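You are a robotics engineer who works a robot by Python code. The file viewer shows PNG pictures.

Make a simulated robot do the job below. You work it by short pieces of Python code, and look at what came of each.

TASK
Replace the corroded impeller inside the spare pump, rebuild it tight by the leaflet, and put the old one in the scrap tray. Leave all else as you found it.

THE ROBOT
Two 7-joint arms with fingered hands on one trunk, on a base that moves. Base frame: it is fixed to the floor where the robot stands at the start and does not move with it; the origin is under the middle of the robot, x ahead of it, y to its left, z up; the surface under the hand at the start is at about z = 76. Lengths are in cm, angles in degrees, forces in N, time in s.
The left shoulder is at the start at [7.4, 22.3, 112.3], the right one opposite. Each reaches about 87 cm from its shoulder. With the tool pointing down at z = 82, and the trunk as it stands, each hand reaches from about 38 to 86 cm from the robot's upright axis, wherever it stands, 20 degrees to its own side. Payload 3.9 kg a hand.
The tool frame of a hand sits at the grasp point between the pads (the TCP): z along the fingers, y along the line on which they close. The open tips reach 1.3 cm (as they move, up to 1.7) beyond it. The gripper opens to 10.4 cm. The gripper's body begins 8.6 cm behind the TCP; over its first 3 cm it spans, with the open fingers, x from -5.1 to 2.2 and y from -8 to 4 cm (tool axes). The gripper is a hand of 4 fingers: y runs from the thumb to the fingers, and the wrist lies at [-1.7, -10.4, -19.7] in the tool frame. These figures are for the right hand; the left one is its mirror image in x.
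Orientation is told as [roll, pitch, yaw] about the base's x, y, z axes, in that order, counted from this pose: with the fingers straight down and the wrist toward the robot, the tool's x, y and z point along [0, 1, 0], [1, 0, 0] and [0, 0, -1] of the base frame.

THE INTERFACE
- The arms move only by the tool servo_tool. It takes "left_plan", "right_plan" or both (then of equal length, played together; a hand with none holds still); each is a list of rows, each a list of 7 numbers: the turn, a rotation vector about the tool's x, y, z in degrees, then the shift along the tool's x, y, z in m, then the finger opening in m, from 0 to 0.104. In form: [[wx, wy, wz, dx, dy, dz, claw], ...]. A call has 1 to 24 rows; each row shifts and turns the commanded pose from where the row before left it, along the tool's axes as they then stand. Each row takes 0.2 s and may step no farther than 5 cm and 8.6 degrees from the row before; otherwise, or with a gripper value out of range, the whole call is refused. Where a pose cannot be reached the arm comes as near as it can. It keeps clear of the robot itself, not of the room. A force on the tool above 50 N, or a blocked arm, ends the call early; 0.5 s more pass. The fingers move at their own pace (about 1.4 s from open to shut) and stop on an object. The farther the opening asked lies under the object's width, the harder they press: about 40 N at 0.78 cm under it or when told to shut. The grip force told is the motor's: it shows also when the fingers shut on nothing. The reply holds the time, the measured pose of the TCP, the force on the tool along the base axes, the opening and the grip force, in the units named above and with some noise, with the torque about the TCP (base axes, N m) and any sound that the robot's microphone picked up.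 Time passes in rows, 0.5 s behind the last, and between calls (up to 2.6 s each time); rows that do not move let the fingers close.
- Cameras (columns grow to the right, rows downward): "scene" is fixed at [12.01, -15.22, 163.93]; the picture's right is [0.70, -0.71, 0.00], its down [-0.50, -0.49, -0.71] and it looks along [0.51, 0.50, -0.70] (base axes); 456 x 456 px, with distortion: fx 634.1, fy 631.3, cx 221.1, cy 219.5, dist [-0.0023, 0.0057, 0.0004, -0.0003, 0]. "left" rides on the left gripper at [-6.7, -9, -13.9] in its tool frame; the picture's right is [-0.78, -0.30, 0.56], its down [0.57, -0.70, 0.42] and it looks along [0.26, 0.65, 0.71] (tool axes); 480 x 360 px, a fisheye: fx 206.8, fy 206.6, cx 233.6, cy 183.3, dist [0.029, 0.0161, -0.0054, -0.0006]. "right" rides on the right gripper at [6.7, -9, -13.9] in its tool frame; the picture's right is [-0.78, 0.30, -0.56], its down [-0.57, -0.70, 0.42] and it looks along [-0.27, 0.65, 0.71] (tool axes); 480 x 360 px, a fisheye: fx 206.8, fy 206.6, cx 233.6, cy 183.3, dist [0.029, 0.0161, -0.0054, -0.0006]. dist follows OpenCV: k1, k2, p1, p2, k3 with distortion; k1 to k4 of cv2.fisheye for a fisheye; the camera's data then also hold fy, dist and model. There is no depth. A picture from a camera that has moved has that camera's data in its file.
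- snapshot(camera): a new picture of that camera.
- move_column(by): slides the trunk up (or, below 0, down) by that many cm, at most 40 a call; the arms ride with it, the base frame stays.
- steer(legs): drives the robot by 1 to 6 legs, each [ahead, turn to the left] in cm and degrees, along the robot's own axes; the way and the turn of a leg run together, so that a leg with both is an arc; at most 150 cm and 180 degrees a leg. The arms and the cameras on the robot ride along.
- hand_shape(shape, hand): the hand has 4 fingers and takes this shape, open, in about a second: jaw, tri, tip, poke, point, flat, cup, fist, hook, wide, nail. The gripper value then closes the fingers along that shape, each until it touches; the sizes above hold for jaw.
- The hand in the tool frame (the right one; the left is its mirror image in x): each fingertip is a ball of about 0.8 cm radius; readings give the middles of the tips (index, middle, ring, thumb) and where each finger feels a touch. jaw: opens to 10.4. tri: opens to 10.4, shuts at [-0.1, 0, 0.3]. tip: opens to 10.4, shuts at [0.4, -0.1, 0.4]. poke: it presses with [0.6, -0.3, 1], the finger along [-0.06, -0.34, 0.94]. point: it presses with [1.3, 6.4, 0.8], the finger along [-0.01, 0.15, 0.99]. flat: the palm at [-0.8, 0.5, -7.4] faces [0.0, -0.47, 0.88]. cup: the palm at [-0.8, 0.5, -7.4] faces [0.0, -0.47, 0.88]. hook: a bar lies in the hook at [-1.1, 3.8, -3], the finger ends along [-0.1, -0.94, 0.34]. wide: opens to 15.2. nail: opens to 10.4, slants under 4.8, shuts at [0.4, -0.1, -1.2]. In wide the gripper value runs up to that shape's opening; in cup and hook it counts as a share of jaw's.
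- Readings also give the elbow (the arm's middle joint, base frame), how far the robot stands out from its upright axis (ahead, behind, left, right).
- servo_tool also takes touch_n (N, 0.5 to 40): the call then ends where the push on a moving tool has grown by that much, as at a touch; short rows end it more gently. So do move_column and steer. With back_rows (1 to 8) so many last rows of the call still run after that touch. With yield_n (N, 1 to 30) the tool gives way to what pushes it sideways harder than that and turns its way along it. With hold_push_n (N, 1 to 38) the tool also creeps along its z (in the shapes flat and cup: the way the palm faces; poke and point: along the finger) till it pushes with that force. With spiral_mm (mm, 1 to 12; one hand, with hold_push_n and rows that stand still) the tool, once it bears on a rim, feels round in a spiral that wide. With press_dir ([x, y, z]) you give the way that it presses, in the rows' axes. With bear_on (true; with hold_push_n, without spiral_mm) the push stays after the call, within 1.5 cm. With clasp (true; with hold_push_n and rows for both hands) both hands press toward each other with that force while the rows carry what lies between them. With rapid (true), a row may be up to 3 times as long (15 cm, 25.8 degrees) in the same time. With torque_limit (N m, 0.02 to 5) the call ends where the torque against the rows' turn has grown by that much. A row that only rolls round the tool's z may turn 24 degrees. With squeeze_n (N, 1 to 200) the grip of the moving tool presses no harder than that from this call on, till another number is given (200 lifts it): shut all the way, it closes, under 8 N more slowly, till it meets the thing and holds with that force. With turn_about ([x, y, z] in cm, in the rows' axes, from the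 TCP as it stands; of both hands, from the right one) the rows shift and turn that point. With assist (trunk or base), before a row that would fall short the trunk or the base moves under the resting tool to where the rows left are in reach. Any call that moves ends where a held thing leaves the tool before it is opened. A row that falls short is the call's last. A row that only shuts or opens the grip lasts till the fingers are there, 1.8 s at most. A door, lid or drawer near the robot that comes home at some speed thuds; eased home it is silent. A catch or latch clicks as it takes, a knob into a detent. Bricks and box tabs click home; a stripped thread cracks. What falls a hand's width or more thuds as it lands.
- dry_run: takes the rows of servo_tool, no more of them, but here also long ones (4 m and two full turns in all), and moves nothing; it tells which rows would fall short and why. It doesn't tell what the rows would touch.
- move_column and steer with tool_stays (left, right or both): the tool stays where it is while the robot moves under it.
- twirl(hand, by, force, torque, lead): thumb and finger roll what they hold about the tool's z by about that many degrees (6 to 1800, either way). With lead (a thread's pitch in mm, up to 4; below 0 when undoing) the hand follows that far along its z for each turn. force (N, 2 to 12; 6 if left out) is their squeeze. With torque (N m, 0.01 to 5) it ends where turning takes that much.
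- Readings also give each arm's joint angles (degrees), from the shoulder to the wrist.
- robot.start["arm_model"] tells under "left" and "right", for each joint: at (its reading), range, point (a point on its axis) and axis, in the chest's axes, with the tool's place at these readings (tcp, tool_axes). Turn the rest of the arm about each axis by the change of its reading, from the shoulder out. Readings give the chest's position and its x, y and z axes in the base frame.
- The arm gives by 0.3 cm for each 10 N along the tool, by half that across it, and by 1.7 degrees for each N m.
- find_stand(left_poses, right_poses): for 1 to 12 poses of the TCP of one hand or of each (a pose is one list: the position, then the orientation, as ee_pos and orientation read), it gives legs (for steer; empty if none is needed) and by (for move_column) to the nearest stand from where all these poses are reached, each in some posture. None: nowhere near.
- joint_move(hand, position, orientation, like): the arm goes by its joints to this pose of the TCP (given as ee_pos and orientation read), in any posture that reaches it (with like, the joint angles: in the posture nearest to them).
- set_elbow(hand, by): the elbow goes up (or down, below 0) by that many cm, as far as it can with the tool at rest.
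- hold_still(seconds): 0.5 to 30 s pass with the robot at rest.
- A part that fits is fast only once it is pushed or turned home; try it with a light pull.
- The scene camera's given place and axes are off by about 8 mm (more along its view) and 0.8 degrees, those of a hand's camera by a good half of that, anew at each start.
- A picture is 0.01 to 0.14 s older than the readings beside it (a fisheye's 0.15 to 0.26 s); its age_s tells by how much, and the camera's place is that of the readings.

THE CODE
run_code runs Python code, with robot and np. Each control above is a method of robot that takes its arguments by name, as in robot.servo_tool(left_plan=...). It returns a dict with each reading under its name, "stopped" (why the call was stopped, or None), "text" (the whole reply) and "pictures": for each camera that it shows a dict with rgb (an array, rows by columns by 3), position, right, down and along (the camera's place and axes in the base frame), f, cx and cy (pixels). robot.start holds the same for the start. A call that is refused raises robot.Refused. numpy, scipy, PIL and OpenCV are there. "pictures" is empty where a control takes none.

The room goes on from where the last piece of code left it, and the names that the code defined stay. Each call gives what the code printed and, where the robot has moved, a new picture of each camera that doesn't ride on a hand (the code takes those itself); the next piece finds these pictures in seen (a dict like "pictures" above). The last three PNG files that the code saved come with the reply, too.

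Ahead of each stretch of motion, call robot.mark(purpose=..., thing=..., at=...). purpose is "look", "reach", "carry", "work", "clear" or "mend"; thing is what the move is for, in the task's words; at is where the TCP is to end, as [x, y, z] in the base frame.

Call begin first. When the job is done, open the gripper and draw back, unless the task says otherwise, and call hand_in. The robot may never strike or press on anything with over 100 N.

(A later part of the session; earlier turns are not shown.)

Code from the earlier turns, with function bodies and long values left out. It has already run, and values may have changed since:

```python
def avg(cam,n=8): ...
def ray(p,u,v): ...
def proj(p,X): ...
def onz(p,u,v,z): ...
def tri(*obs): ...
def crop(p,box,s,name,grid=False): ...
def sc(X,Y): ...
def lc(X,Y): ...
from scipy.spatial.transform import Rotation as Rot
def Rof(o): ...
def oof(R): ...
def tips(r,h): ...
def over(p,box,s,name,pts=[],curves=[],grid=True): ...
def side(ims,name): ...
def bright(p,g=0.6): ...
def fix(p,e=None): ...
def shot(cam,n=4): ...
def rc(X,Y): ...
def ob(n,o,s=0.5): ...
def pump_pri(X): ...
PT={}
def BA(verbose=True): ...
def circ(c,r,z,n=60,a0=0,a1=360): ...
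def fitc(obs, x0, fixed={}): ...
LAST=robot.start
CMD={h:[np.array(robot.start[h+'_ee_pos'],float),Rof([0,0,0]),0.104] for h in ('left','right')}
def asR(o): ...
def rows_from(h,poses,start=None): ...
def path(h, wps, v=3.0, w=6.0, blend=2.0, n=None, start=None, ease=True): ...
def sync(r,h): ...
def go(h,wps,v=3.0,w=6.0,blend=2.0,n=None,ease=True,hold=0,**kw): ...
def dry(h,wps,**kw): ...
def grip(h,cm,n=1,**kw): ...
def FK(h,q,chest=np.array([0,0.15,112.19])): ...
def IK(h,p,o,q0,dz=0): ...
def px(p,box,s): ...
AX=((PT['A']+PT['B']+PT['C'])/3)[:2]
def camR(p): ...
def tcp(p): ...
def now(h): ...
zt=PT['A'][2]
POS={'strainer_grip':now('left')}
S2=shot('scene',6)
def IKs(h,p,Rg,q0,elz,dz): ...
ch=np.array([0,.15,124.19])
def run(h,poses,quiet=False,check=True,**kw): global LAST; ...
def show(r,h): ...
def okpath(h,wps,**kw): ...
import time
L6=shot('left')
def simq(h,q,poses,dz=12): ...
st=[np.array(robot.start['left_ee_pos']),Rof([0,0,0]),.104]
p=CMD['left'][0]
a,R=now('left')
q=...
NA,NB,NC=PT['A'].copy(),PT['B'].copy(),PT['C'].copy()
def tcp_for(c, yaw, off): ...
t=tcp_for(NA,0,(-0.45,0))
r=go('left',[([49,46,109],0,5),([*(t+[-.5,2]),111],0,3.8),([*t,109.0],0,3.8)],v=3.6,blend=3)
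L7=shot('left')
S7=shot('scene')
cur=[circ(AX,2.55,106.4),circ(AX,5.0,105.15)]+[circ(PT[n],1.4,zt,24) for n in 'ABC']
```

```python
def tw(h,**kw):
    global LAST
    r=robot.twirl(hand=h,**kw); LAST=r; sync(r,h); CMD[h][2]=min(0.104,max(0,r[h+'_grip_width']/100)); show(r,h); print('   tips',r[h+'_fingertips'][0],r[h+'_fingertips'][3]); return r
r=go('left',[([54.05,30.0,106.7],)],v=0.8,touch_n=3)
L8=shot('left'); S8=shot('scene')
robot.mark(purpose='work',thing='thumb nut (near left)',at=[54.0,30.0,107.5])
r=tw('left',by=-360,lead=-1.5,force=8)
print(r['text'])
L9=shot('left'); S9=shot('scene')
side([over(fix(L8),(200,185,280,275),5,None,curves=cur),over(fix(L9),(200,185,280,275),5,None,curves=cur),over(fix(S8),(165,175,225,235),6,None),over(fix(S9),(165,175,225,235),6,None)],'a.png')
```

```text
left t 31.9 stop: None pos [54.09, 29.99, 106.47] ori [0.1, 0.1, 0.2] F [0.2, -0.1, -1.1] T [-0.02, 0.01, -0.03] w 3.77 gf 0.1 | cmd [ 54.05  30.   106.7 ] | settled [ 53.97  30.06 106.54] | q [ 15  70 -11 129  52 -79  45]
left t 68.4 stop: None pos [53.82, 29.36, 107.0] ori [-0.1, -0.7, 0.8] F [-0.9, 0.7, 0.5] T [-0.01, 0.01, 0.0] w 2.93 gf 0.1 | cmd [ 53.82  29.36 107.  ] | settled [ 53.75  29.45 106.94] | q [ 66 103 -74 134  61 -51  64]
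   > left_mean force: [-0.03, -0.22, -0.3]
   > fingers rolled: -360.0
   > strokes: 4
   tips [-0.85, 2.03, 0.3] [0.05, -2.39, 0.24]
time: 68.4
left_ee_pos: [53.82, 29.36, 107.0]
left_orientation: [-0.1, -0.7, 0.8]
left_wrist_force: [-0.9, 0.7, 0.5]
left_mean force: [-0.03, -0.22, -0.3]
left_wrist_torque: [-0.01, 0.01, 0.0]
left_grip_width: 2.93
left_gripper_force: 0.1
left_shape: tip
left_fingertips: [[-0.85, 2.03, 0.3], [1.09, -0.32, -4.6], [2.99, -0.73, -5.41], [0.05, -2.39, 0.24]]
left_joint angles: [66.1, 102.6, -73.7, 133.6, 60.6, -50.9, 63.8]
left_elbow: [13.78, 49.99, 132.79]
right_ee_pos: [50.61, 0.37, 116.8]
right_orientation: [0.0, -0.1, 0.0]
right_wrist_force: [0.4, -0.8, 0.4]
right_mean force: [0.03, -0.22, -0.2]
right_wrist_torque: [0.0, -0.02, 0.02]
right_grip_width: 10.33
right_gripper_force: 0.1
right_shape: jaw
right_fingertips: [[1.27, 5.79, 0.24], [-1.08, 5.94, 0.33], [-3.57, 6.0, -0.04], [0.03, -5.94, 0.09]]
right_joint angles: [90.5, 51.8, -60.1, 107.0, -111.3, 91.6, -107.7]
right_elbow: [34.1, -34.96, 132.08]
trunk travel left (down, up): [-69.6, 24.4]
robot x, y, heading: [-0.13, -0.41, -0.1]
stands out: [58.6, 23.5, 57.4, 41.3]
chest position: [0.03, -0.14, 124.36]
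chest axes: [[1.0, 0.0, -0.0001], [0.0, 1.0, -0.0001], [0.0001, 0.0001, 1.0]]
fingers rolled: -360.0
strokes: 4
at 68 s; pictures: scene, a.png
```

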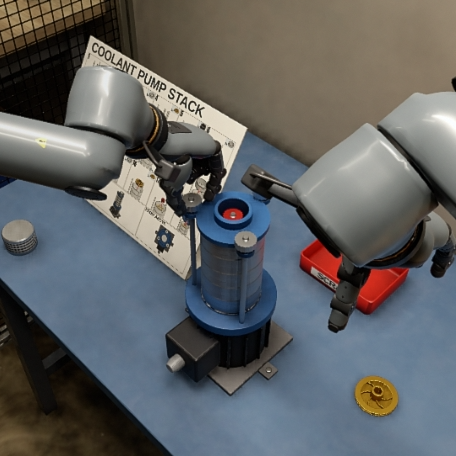

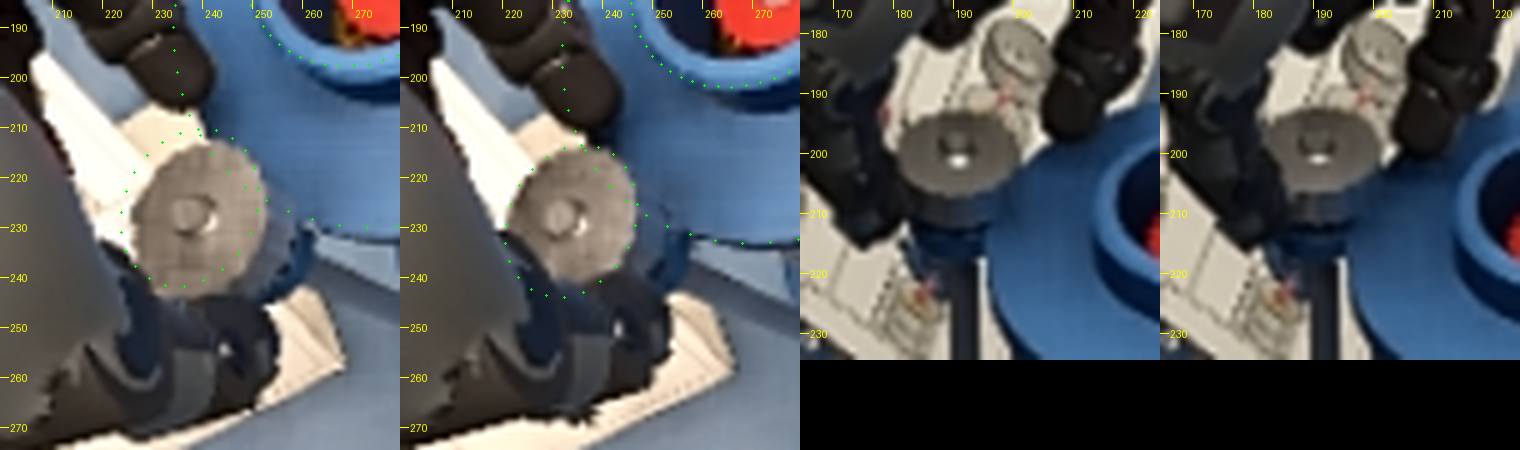

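```python
S9=shot('scene',10); R9=shot('right',6)
side([over(fix(S2),(175,187,207,222),14,None),over(fix(S8),(175,187,207,222),14,None),over(fix(S9),(175,187,207,222),14,None)],'a.png')
for nm,p in (('S2',S2),('S8',S8),('S9',S9)):
    print(nm,np.round(p['rgb'][190:222,188:193].astype(float).mean((1,2))).astype(int))
print(proj(fix(S9),[[*NA[:2],106.7],[*NA[:2],107.7]]))
side([over(fix(L8),(215,200,275,260),12,None),over(fix(L9),(210,200,270,260),12,None)],'b.png')
```

```text
S2 [180 160 165 147 134 135 137 139 132 107 100 180 171 137 140 145 151 112
  53  54  55  55  52  21  29  33  34  35  40  36  38  43]
S8 [181 162 167 109  59  60  64  77  75  67  71 150 137  92  92  95  99  75
  43  44  44  46  43  18  27  29  31  32  35  33  34  37]
S9 [180 163 141  70  58  63  65  77  71  66  74 147  99  92  99 106 107  53
  48  51  53  54  25  14  35  39  31  31  32  32  33  36]
[[190.73 199.54]
 [190.54 194.05]]
at 68 s; pictures: a.png, b.png
```

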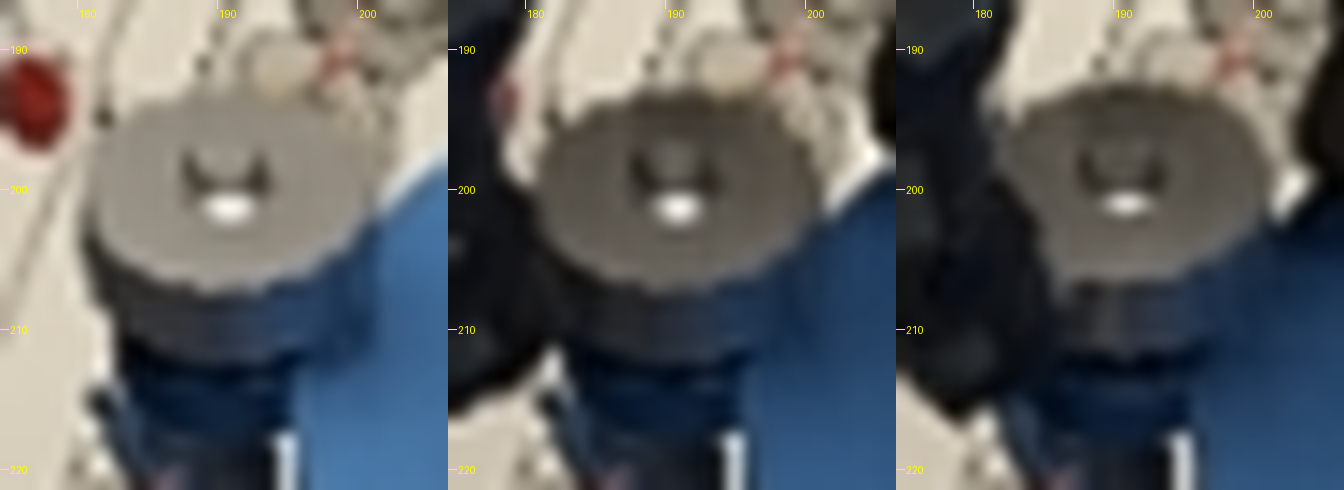

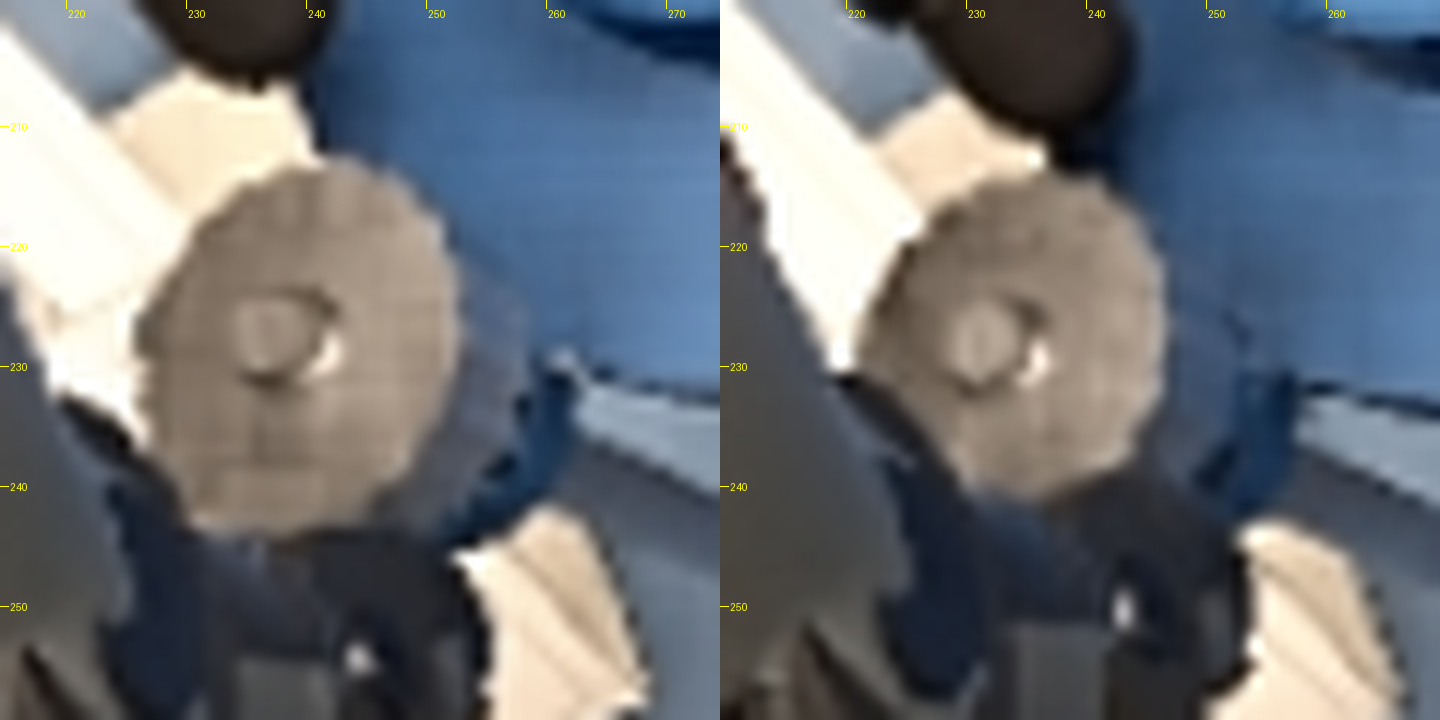

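```python
def yawposes(c,ys,step=10):
    out=[]
    for a,b in zip(ys[:-1],ys[1:]):
        for y in np.linspace(a,b,int(abs(b-a)/step)+2)[1:]: out.append((np.array(c,float),Rof([0,0,y]),0))
    return out
q0=[15,70,-11,129,52,-79,45]
for nm,ys in {'0..90':[0]+[90,0]*4,'-45..45':[0]+[-45,45]*4+[0],'-90..0':[0]+[-90,0]*4}.items():
    qq=simq('left',q0,yawposes([54,30,106.6],ys))
    print(nm,np.round(qq[-1]),'min',np.round(qq.min(0)),'max',np.round(qq.max(0)))
```

```text
0..90 [ 15.  72. -11. 129.  53. -78.  46.] min [  15.   44.  -32.  110.   31. -139.   45.] max [ 41.  72. -11. 130.  53. -78. 123.]
-45..45 [ 15.  73. -12. 129.  53. -77.  46.] min [  13.   62.  -28.  117.   35. -110.  -11.] max [ 31.  73.  -4. 130.  87. -69.  90.]
-90..0 [ 16.  74. -12. 129.  54. -76.  47.] min [ 13.  62. -12.  96.  52. -97. -57.] max [ 35.  74.  -4. 129. 105. -69.  47.]
at 68 s; pictures: none, as the robot has not moved
```

```python
t0=time.time()
r=go('left',[([53.98,29.85,106.6],0,3.4)],v=0.4,ease=False)
r=tw('left',by=-1080,lead=-1.0,force=8)
print(time.time()-t0)
def look(h='left',sbox=(160,170,280,265),hbox=(195,185,295,280),curves=[],name='a.png'):
    global LH,LS
    LH=shot(h); LS=shot('scene')
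    side([over(fix(LH),hbox,720/(hbox[3]-hbox[1]),None,pts=tips(LAST,h),curves=curves),over(fix(LS),sbox,720/(sbox[3]-sbox[1]),None,curves=curves)],name)
look(curves=[circ(NA,1.4,107.1,24)])
print(np.round(LS['rgb'][186:222,188:193].astype(float).mean((1,2))).astype(int))
```

```text
left t 69.3 stop: None pos [54.06, 29.91, 106.59] ori [0.0, 0.0, 0.0] F [-0.8, 0.7, -0.9] T [-0.02, -0.02, 0.01] w 3.35 gf 0.0 | cmd [ 53.98  29.85 106.6 ] | settled [ 53.88  29.9  106.47] | q [ 66 102 -74 132  62 -50  62]
left t 135.8 stop: None pos [53.66, 29.56, 106.89] ori [-0.9, 0.7, -24.7] F [-0.2, 0.0, 0.2] T [-0.02, -0.01, -0.01] w 2.7 gf 0.1 | cmd [ 53.66  29.56 106.89] | settled [ 53.54  29.59 106.71] | q [ 64 104 -68 127  89 -42  20]
   > left_mean force: [-0.14, 0.19, -0.25]
   > fingers rolled: -516.0
   > strokes: 8
   tips [-0.94, 1.9, 0.41] [0.07, -2.31, 0.35]
221.7128038406372
[198 188 192 186 184 161  66  67  74  79  74  75  76  66  79 102 105 110
 117 112  49  46  48  48  48  26  18  21  44  45  34  34  34  32  34  37]
at 136 s; pictures: scene, a.png
```

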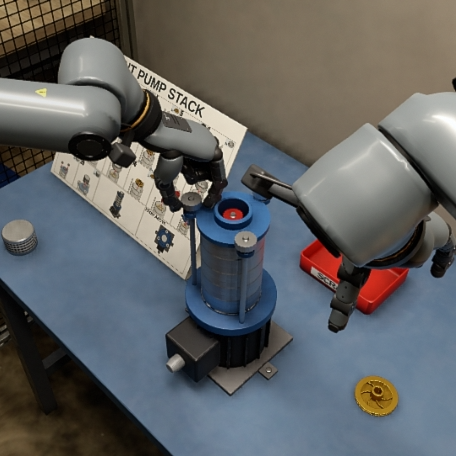

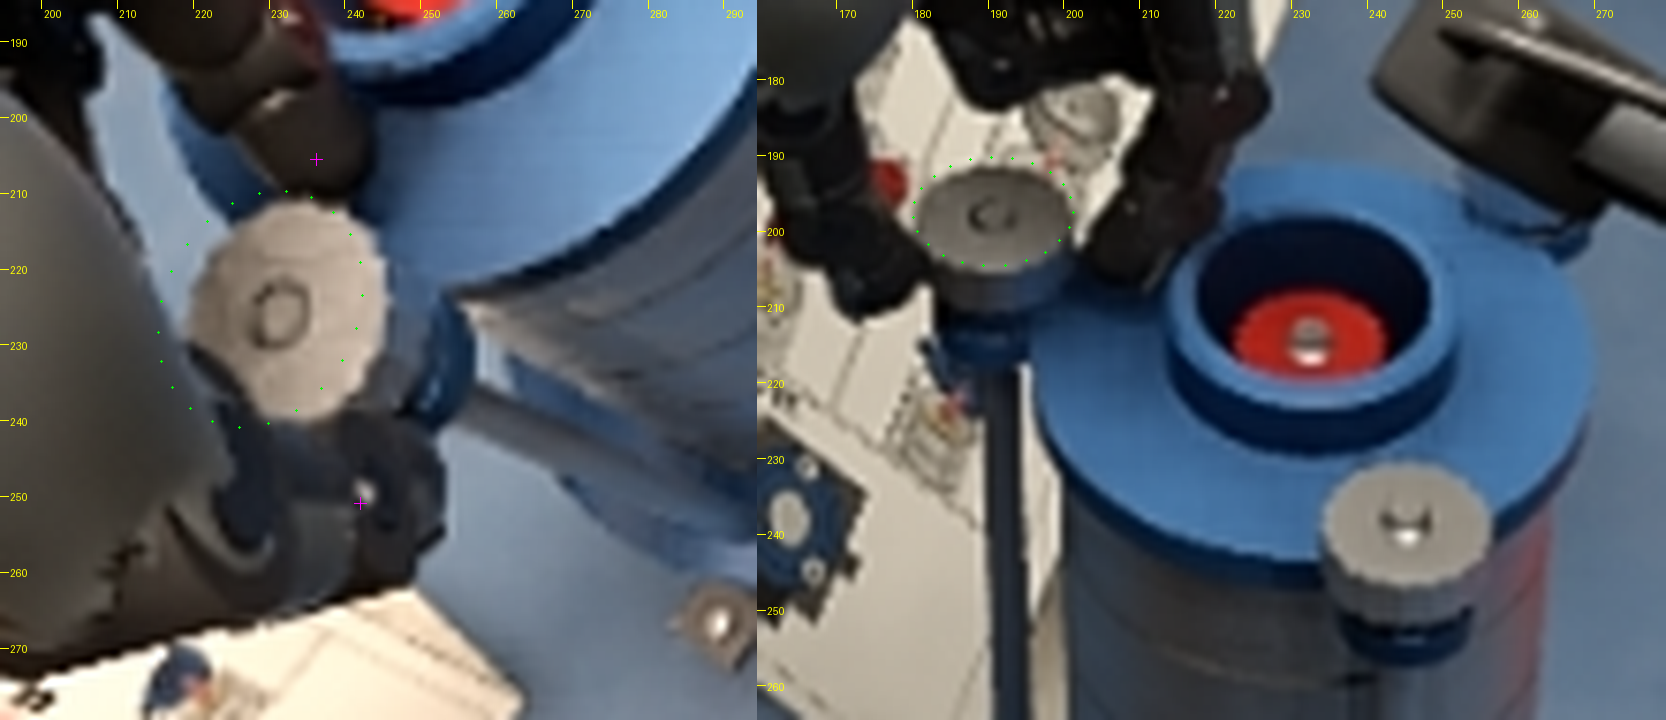

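```python
def intool(p,u,v,z):
    X=onz(fix(p),u,v,z); a,R=tcp(p); return X,R.T@(X-a)
print(intool(LH,232.3,225.7,106.95),intool(L8,239.2,228.3,106.68),intool(L9,233.5,227.7,106.78),intool(L7,252.1,230.5,106.68))
OFF=np.array([-0.43,-0.15])
def ypose(c,z,yaw,g,off=None):
    return (np.array([*tcp_for(c,yaw,OFF if off is None else off),z]),Rof([0,0,yaw]),g/100)
cA=np.array([53.88,29.52])
ps=[ypose(cA,106.75,-22,3.3),ypose(cA,106.75,-22,0)]
r=run('left',ps+[ps[-1]],squeeze_n=8); print(r['left_fingertips'])
ys=-22+np.cumsum([8]*12+[4])
ps=[ypose(cA,106.75+0.1*(y+22)/360,y,0) for y in ys]
r=run('left',ps+[ps[-1]]*2); print(r['left_fingertips'],r['left_elbow'])
look(curves=[circ(NA,1.4,107.0,24)])
p=CMD['left'][0]
r=go('left',[(p+[0,0,0.5],)],v=0.1,ease=False,touch_n=3)
```

```text
(array([ 53.64,  29.47, 106.95]), array([-0.08,  0.14, -0.25])) (array([ 53.58,  29.51, 106.68]), array([-0.55, -0.39, -0.14])) (array([ 53.91,  29.53, 106.78]), array([0.08, 0.15, 0.16])) (array([ 53.83,  29.49, 106.68]), array([-0.68, -0.  ,  2.16]))
left t 137.5 stop: None pos [54.0, 29.75, 106.77] ori [-0.3, -0.1, -22.1] F [-2.0, 0.0, -0.1] T [0.04, 0.03, 0.01] w 2.03 gf 7.9 | cmd [ 54.18  29.86 106.75] | settled [ 53.91  29.83 106.75] | q [ 64 104 -68 128  84 -41  26]
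   > left_mean force: [-2.34, 0.13, 0.13]
   > left_touch: [[-0.78, 0.97, 0.46], -, -, [0.0, -1.61, 0.29]]
[[-0.78, 1.48, 0.33], [1.1, -0.37, -5.32], [2.96, -0.73, -6.08], [0.12, -2.2, 0.36]]
left t 140.6 stop: None pos [53.42, 29.94, 106.88] ori [0.1, -0.4, 78.2] F [-0.3, 1.8, -0.7] T [0.04, 0.02, -0.01] w 2.17 gf 8.2 | cmd [ 53.49  29.76 106.78] | settled [ 53.49  29.76 106.72] | q [  71   76  -70  122   67 -111  136]
   > left_mean force: [-0.22, 2.15, 0.06]
   > left_touch: [[-0.69, 1.15, 0.36], -, -, [0.03, -1.51, 0.36]]
[[-0.79, 1.58, 0.42], [1.2, -0.21, -5.79], [3.03, -0.38, -6.39], [0.08, -2.1, 0.2]] [25.65, 45.74, 127.57]
left t 142.1 stop: stopped in row 5 (left hand): the force on the tool changed by as much as was asked; the commanded pose now lies on the row's line, as far along as the tool got pos [53.37, 29.93, 106.91] ori [0.3, 0.0, 77.9] F [0.3, 1.8, -0.7] T [0.0, 0.02, 0.03] w 2.17 gf 8.1 | cmd [ 53.37  29.93 106.91] | settled [ 53.4   29.78 106.84] | q [  76   78  -75  122   69 -109  136]
   > left_touch: [[-0.82, 1.17, 0.43], -, -, [-0.15, -1.37, 0.3]]
   > stopped in row 5 (left hand): the force on the tool changed by as much as was asked; the commanded pose now lies on the row's line, as far along as the tool got
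at 142 s; pictures: scene, a.png
```

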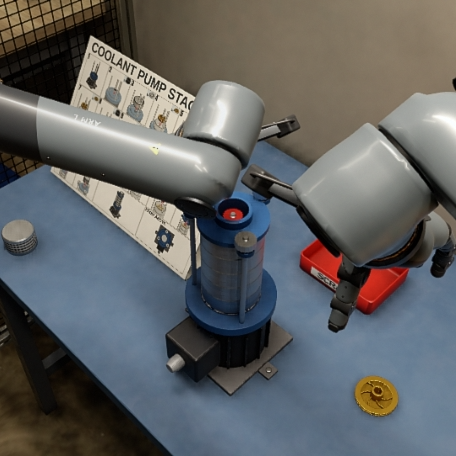

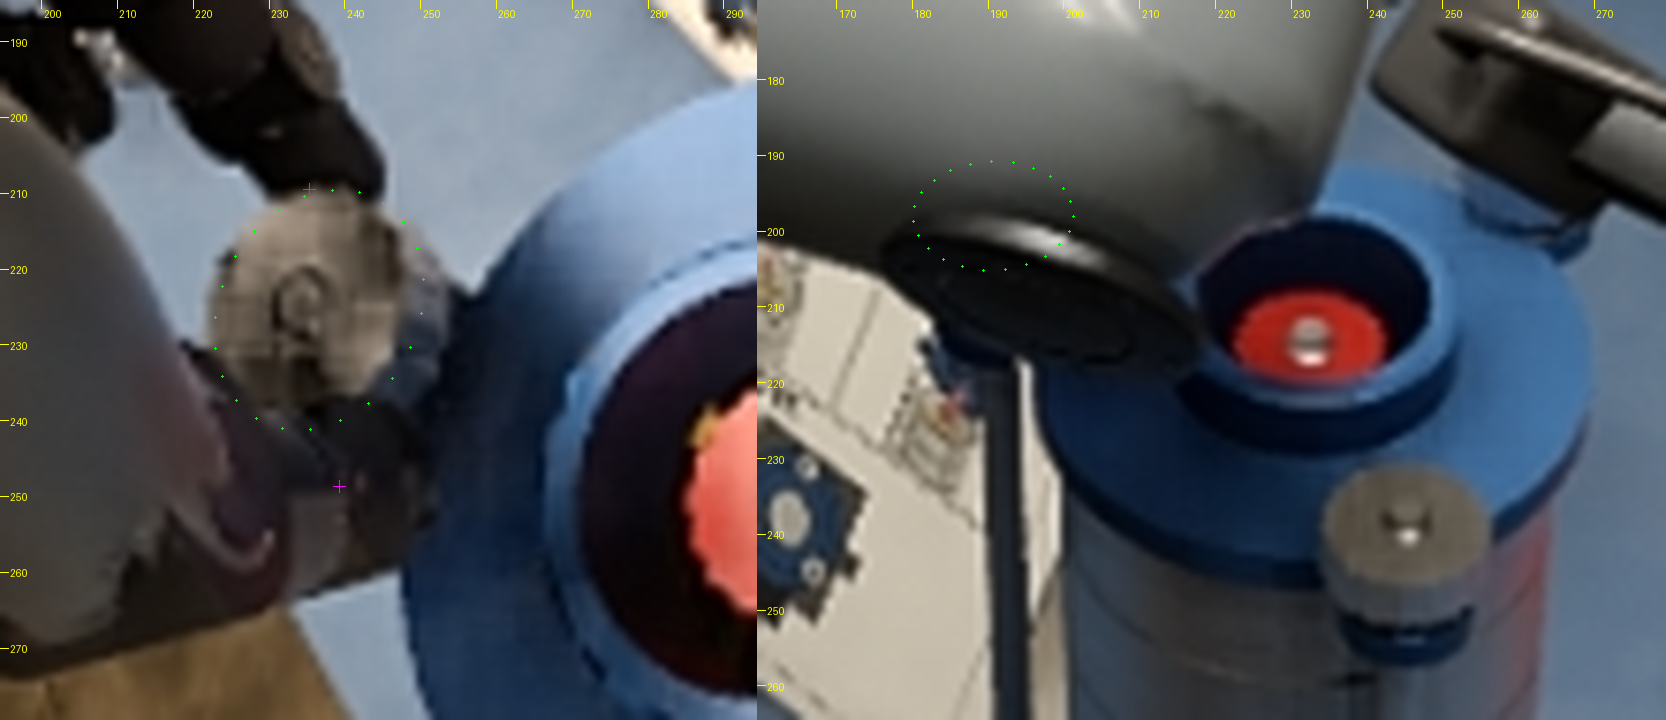

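```python
def rollrows(deg,g,step):
    n=int(np.ceil(abs(deg)/step+0.9)); w=np.ones(n); w[0]=.55; w[-1]=.55
    return [[0,0,float(deg*x/w.sum()),0,0,0,g] for x in w]
def yaw_of(h): return oof(CMD[h][1])[2]
def stroke(h,c,z,y0,y1,gopen,off,sq=8,step_on=18,step_off=22,quiet=True,**kw):
    # open, swing back to y0 about the part's axis c, shut, turn to y1
    global LAST
    ya=yaw_of(h)
    rows=[]
    p0=ypose(c,z,ya,gopen,off)
    if CMD[h][2]<gopen/100-1e-4: rows+=[[0,0,0,0,0,0,gopen/100]]
    fixrow=rows_from(h,[p0])[0]
    if np.abs(fixrow[:3]).max()>0.3 or np.abs(fixrow[3:6]).max()>0.0002:
        d=np.cross(np.radians(fixrow[:3]),[off[0]/100,off[1]/100,0]); fixrow[3:6]=[float(a+b) for a,b in zip(fixrow[3:6],d)]
        rows+=[fixrow]; 
    else: z=CMD[h][0][2]
    if abs(ya-y0)>0.5: rows+=rollrows(-(y0-ya),gopen/100,step_off)
    rows+=[[0,0,0,0,0,0,0.0]]
    rows+=rollrows(-(y1-y0),0.0,step_on)
    r=robot.servo_tool(**{h+'_plan':rows},turn_about=[float(off[0]),float(off[1]),0],squeeze_n=sq,**kw); LAST=r
    CMD[h]=list(ypose(c,z,y1,0,off))
    if 'out of reach' in r['text'] and not r['stopped']: r['stopped']='out of reach'
    if r['stopped']: sync(r,h)
    if not quiet or r['stopped'] or 'heard' in r['text']: show(r,h)
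    else: print('t',r['time'],r[h+'_ee_pos'],r[h+'_orientation'][2],'F',r[h+'_wrist_force'],'w',r[h+'_grip_width'],'touch',r.get(h+'_touch'),np.round(r[h+'_joint angles']).astype(int))
    return r
def pull(h,d=0.6,n=3):
    z0=LAST[h+'_ee_pos'][2]; c0=[CMD[h][0].copy(),CMD[h][1].copy()]
    r=go(h,[(CMD[h][0]+[0,0,d],)],v=0.15,ease=False,touch_n=n,quiet=True)
    if r['stopped']:
        CMD[h][1]=c0[1]; CMD[h][0][:2]=c0[0][:2]
    print('pull: stopped' if r['stopped'] else 'pull: FREE',round(r[h+'_ee_pos'][2]-z0,2),r[h+'_grip_width'],r.get(h+'_touch'),[l for l in r['text'].split('\n') if 'heard' in l])
    return not r['stopped']
CMD['left'][0][:2]=tcp_for(cA,78,OFF); CMD['left'][1]=Rof([0,0,78])
t0=time.time()
turnsA=(876+100)/360; zA=106.8
for k in range(3):
    r=stroke('left',cA,zA+0.03*k,-24,78,3.2,OFF); turnsA+=102/360
    if r['stopped']: break
free=pull('left')
print(turnsA,time.time()-t0)
LH=shot('left'); RH=shot('right')
side([over(fix(LH),(195,185,295,280),7,None,pts=tips(LAST,'left')),over(fix(RH),(10,70,90,150),8,None)],'a.png')
```

```text
t 147.6 [53.45, 29.83, 106.81] 78.2 F [-1.5, 1.2, 1.0] w 1.93 touch [[-0.73, 1.07, 0.43], None, None, [-0.02, -1.51, 0.25]] [  76   78  -75  123   70 -109  136]
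t 153.4 [53.53, 29.89, 106.72] 78.4 F [2.1, 2.8, -0.4] w 1.99 touch [[-0.49, 1.08, 0.44], None, None, [0.07, -1.61, 0.27]] [  76   78  -74  122   69 -109  137]
t 158.9 [53.46, 30.0, 106.89] 78.3 F [0.2, 2.7, 0.3] w 2.05 touch [[-0.61, 1.02, 0.36], None, None, [0.08, -1.57, 0.3]] [  77   78  -75  123   70 -109  137]
pull: stopped 0.04 2.02 [[-0.67, 1.01, 0.35], None, None, [-0.01, -1.48, 0.31]] []
3.561111111111111 23.76248073577881
at 160 s; pictures: scene, a.png
```

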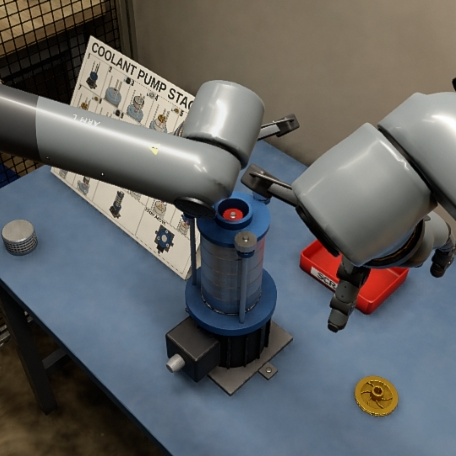

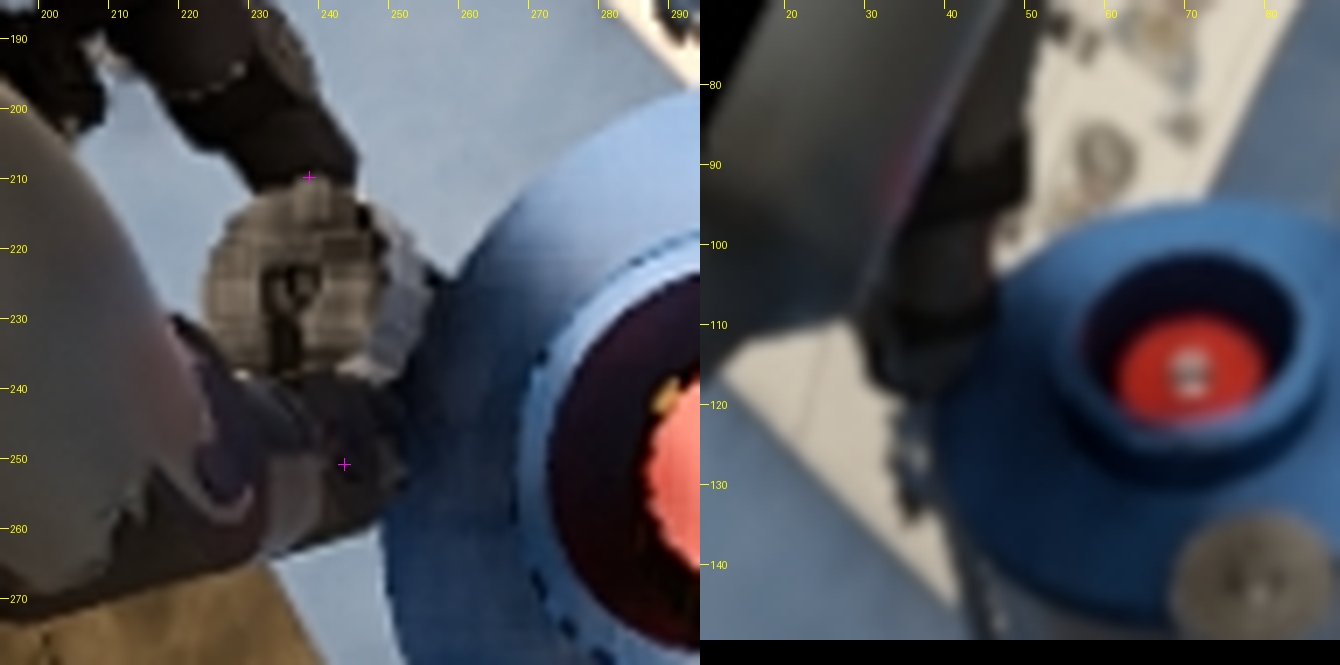

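```python
free=False
for b in range(2):
    for k in range(3):
        r=stroke('left',cA,106.55+0.105*turnsA,-24,78,3.2,OFF); turnsA+=102/360
        if r['stopped']: break
    if r['stopped']: break
    free=pull('left'); print(turnsA)
    if free: break
LH=shot('left'); RH=shot('right')
side([over(fix(LH),(195,185,295,280),7,None,pts=tips(LAST,'left')),over(fix(RH),(10,70,90,150),8,None)],'a.png')
```

```text
t 165.8 [53.34, 30.01, 107.0] 78.2 F [-2.1, 1.9, 0.0] w 1.91 touch [[-0.53, 0.99, 0.36], None, None, [-0.13, -1.71, 0.23]] [  76   78  -75  122   70 -109  136]
t 171.4 [53.61, 29.94, 107.13] 78.2 F [0.1, 2.1, -0.7] w 2.14 touch [[-0.64, 1.1, 0.45], None, None, [0.1, -1.58, 0.3]] [  77   78  -75  122   70 -109  136]
t 177.0 [53.5, 29.94, 107.13] 78.4 F [0.4, 4.8, 1.0] w 2.01 touch [[-0.59, 0.89, 0.4], None, None, [0.02, -1.56, 0.38]] [  76   78  -74  122   70 -109  136]
pull: stopped 0.33 2.07 [[-0.82, 0.85, 0.36], None, None, [-0.08, -1.68, 0.33]] []
4.4111111111111105
t 184.2 [54.1, 29.69, 106.99] 78.0 F [11.9, -1.8, -0.2] w 1.96 touch [[-0.55, 0.92, 0.35], None, None, [0.01, -1.37, 0.27]] [  75   77  -73  122   68 -110  136]
t 190.7 [53.75, 29.81, 107.09] 77.9 F [5.8, -0.3, 0.8] w 2.12 touch [[-0.54, 0.95, 0.36], None, None, [-0.14, -1.47, 0.22]] [  75   78  -73  122   69 -110  136]
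t 196.9 [53.79, 29.76, 107.05] 78.2 F [11.0, -0.5, -0.4] w 1.94 touch [[-0.58, 1.04, 0.41], None, None, [0.0, -1.47, 0.17]] [  75   77  -72  122   69 -110  136]
pull: stopped 0.04 1.97 [[-0.62, 0.91, 0.43], None, None, [-0.02, -1.54, 0.18]] []
5.26111111111111
at 198 s; pictures: scene, a.png
```

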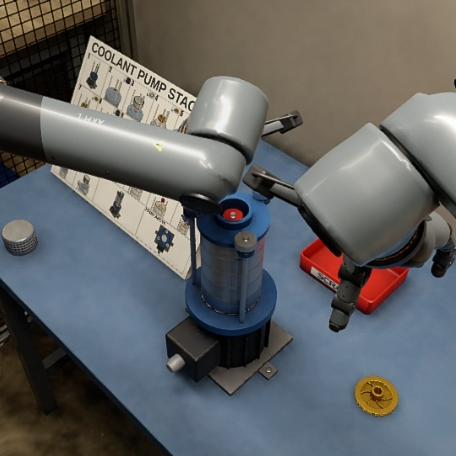

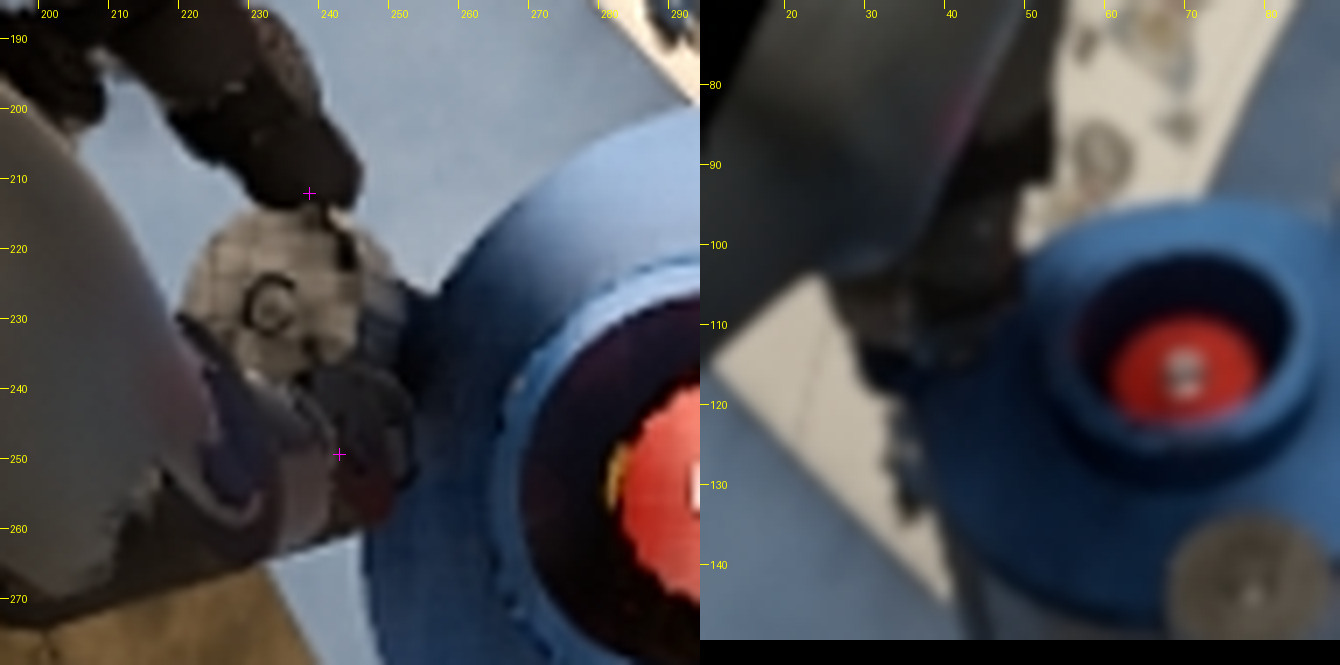

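```python
def unwind(h,y0,g,off,step=22):
    global LAST
    ya=yaw_of(h); c=(CMD[h][0]+CMD[h][1]@np.array([*off,0]))
    rows=[[0,0,0,0,0,0,g/100]]+rollrows(-(y0-ya),g/100,step)
    r=robot.servo_tool(**{h+'_plan':rows},turn_about=[float(off[0]),float(off[1]),0]); LAST=r
    CMD[h]=list(ypose(c[:2],c[2],y0,g,off)); show(r,h); return r
r=unwind('left',-20,3.5,OFF)
look(curves=[circ(NA,1.4,107.1,24)],sbox=(165,180,225,230))
print(np.round(LS['rgb'][186:222,188:193].astype(float).mean((1,2))).astype(int))
print(r['chest position'],r['robot x, y, heading'])
```

```text
left t 201.1 stop: None pos [54.27, 29.69, 107.28] ori [0.3, -0.2, -19.9] F [-0.1, 0.3, -0.2] T [-0.03, 0.01, 0.02] w 3.49 gf 0.2 | cmd [ 54.17  29.87 107.09] | settled [ 54.24  29.91 107.22] | q [ 65 104 -68 128  82 -43  29]
   > left_touch: [-, -, -, [-0.01, -1.79, 0.32]]
[192 186 192 189 159  71  72  76  79  63  41  74  80  87  94  98 100 103
  86  53  47  48  48  47  30  19  19  23  46  46  34  34  34  31  33  36]
[0.07, 0.1, 123.47] [-0.13, -0.41, -0.1]
at 201 s; pictures: scene, a.png
```

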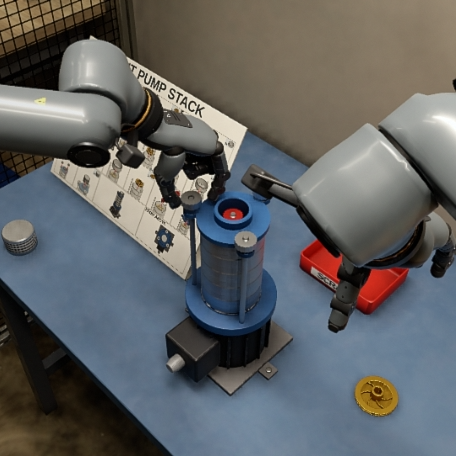

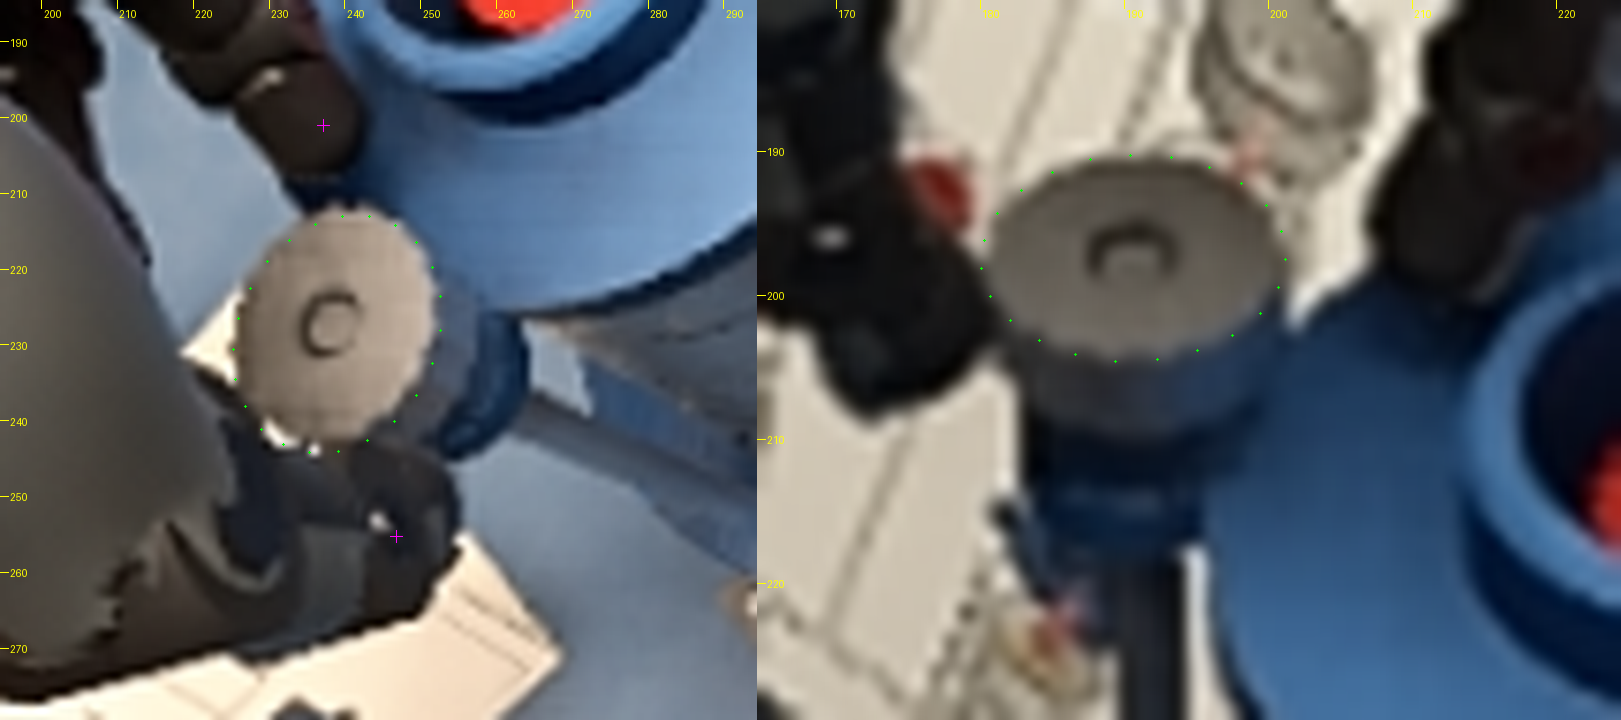

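```python
def cmdpose(h,n=3):
    out=[]
    for i in range(n):
        d=robot.dry_run(**{h+'_plan':[[0,0,0,0,0,0,float(CMD[h][2])]]})
        tp=np.array(d[h+' fingertips at the last pose, as now bent (base frame)'])
        out.append((tp-np.array(LAST[h+'_fingertips'])@CMD[h][1].T).mean(0))
    return np.array(out)
print(cmdpose('left'),cmdpose('right'))
X,o=intool(LH,238.6,227.5,107.1); print(X,o)
OFF=np.array([-0.38,-0.25])
sync(r,'left'); CMD['left'][1]=Rof([0,0,-20]); CMD['left'][0]=now('left')[0]
d=CMD['left'][1]@np.array([o[0]-OFF[0],o[1]-OFF[1],0]); print(d)
p=CMD['left'][0]+d; p[2]=106.95
r=go('left',[(p,)],n=1,ease=False,quiet=True)
r=grip('left',0,n=3,squeeze_n=8)
```

```text
[[ 54.18  29.83 107.3 ]
 [ 54.18  29.83 107.3 ]
 [ 54.18  29.83 107.3 ]] [[ 50.53   0.29 116.75]
 [ 50.53   0.29 116.75]
 [ 50.53   0.29 116.75]]
[ 53.97  29.57 107.1 ] [-0.41 -0.14  0.11]
[ 0.09 -0.06  0.  ]
left t 203.5 stop: None pos [54.31, 29.72, 107.12] ori [-0.4, 0.0, -19.8] F [-1.4, -0.3, -0.2] T [0.01, -0.02, 0.02] w 2.21 gf 7.2 | cmd [ 54.33  29.84 106.95] | settled [ 54.03  29.68 107.03] | q [ 65 104 -68 128  83 -43  29]
   > left_mean force: [-0.77, -0.23, 0.06]
   > left_touch: [[-0.74, 0.84, 0.39], -, -, [0.17, -1.81, 0.32]]
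at 204 s; pictures: scene
```

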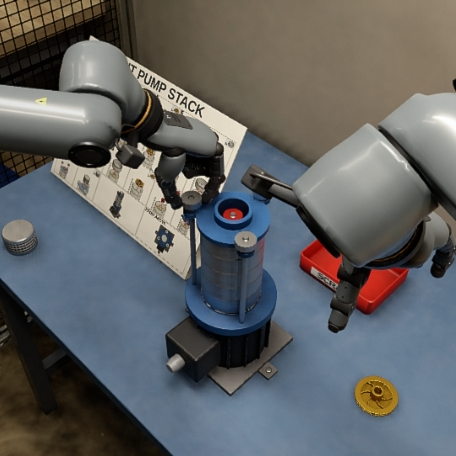

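```python
gripA=dict(pos=np.array(r['left_ee_pos']),cmd=CMD['left'][0].copy(),touch=r['left_touch'])
robot.mark(purpose='work',thing='thumb nut (near left)',at=[54.3,29.8,109.5])
r=go('left',[(CMD['left'][0]+[0,0,2.4],)],v=0.25,ease=False,touch_n=5)
look(curves=[circ(NA,1.4,107.1,24)],sbox=(165,170,225,230))
```

```text
left t 204.7 stop: stopped in row 3 (left hand): the force on the tool changed by as much as was asked; the commanded pose now lies on the row's line, as far along as the tool got pos [54.13, 29.76, 107.1] ori [-0.4, 0.0, -19.9] F [-2.1, -1.2, 0.1] T [-0.03, 0.01, 0.02] w 1.95 gf 8.6 | cmd [ 54.13  29.76 107.1 ] | settled [ 54.2   29.83 107.25] | q [ 65 104 -68 128  83 -43  29]
   > left_touch: [[-0.62, 0.8, 0.34], -, -, [0.08, -1.78, 0.32]]
   > stopped in row 3 (left hand): the force on the tool changed by as much as was asked; the commanded pose now lies on the row's line, as far along as the tool got
at 205 s; pictures: scene, a.png
```

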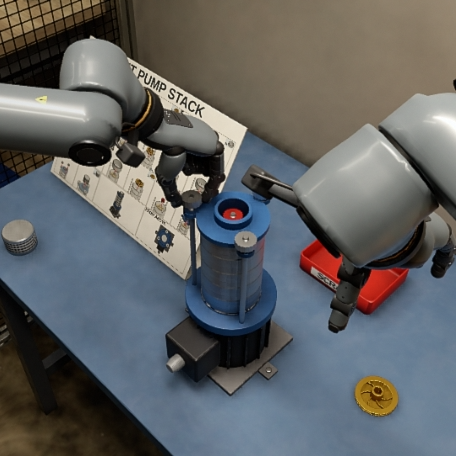

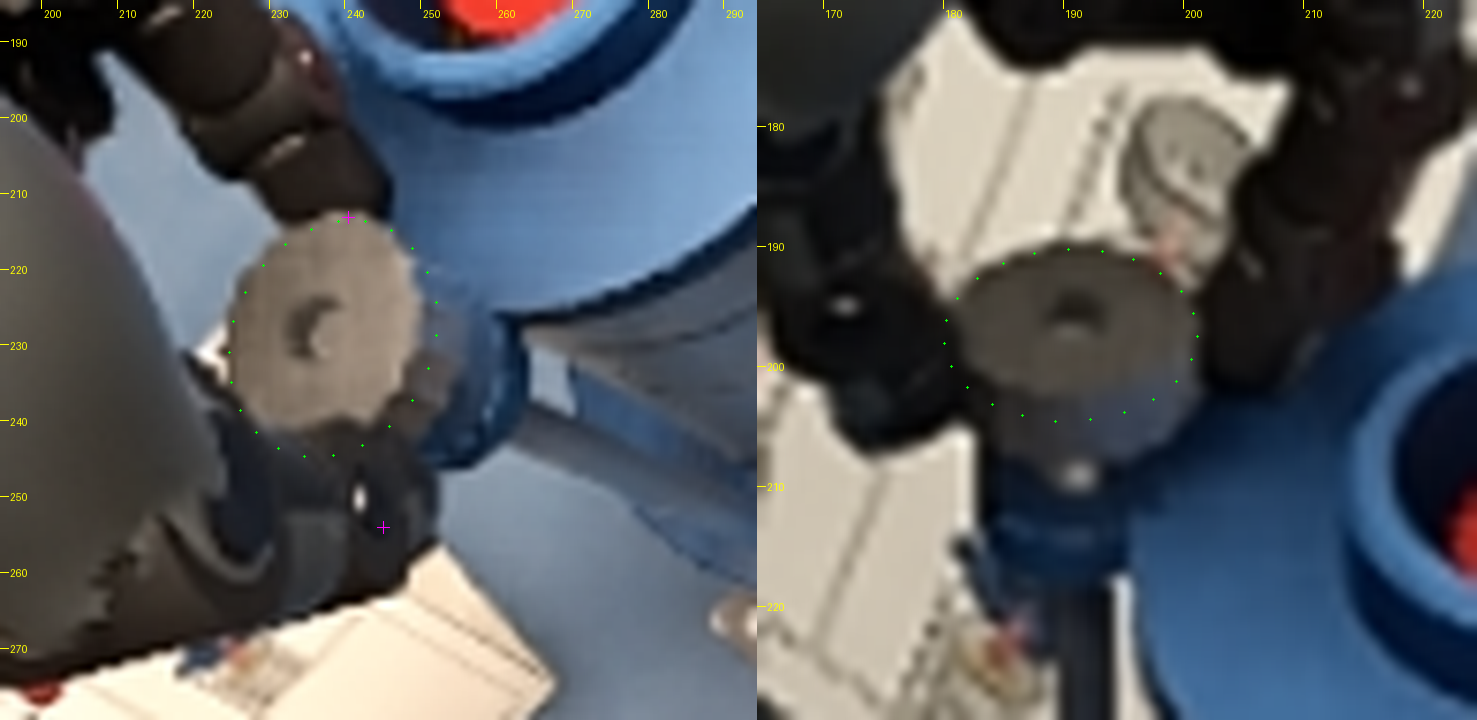

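```python
CMD['left'][1]=Rof([0,0,-20])
r=go('left',[(CMD['left'][0]+[-0.08,-0.12,0.0],)],n=1,ease=False,hold=2)
look(curves=[],sbox=(165,170,225,230))
r=go('left',[(CMD['left'][0]+[0,0,2.4],)],v=0.25,ease=False,touch_n=5)
look(curves=[],sbox=(165,165,225,225),name='b.png')
```

```text
left t 205.6 stop: None pos [54.15, 29.6, 107.25] ori [-0.3, 0.0, -19.8] F [0.0, 0.8, -0.6] T [0.0, 0.01, -0.03] w 2.42 gf 3.4 | cmd [ 54.05  29.64 107.1 ] | settled [ 54.15  29.67 107.18] | q [ 65 104 -68 128  83 -43  29]
   > left_mean force: [-0.73, 1.34, -0.13]
   > left_touch: [[-0.69, 0.8, 0.44], -, -, [-0.1, -1.83, 0.33]]
left t 208.0 stop: None pos [54.1, 29.59, 109.67] ori [-0.4, 0.0, -19.9] F [0.6, -0.1, -0.5] T [-0.02, 0.0, -0.02] w 1.99 gf 7.9 | cmd [ 54.05  29.64 109.5 ] | settled [ 54.08  29.57 109.66] | q [ 67 105 -66 128  87 -46  27]
   > left_touch: [[-0.8, 0.86, 0.44], -, -, [-0.01, -1.75, 0.28]]
at 208 s; pictures: scene, a.png, b.png
```

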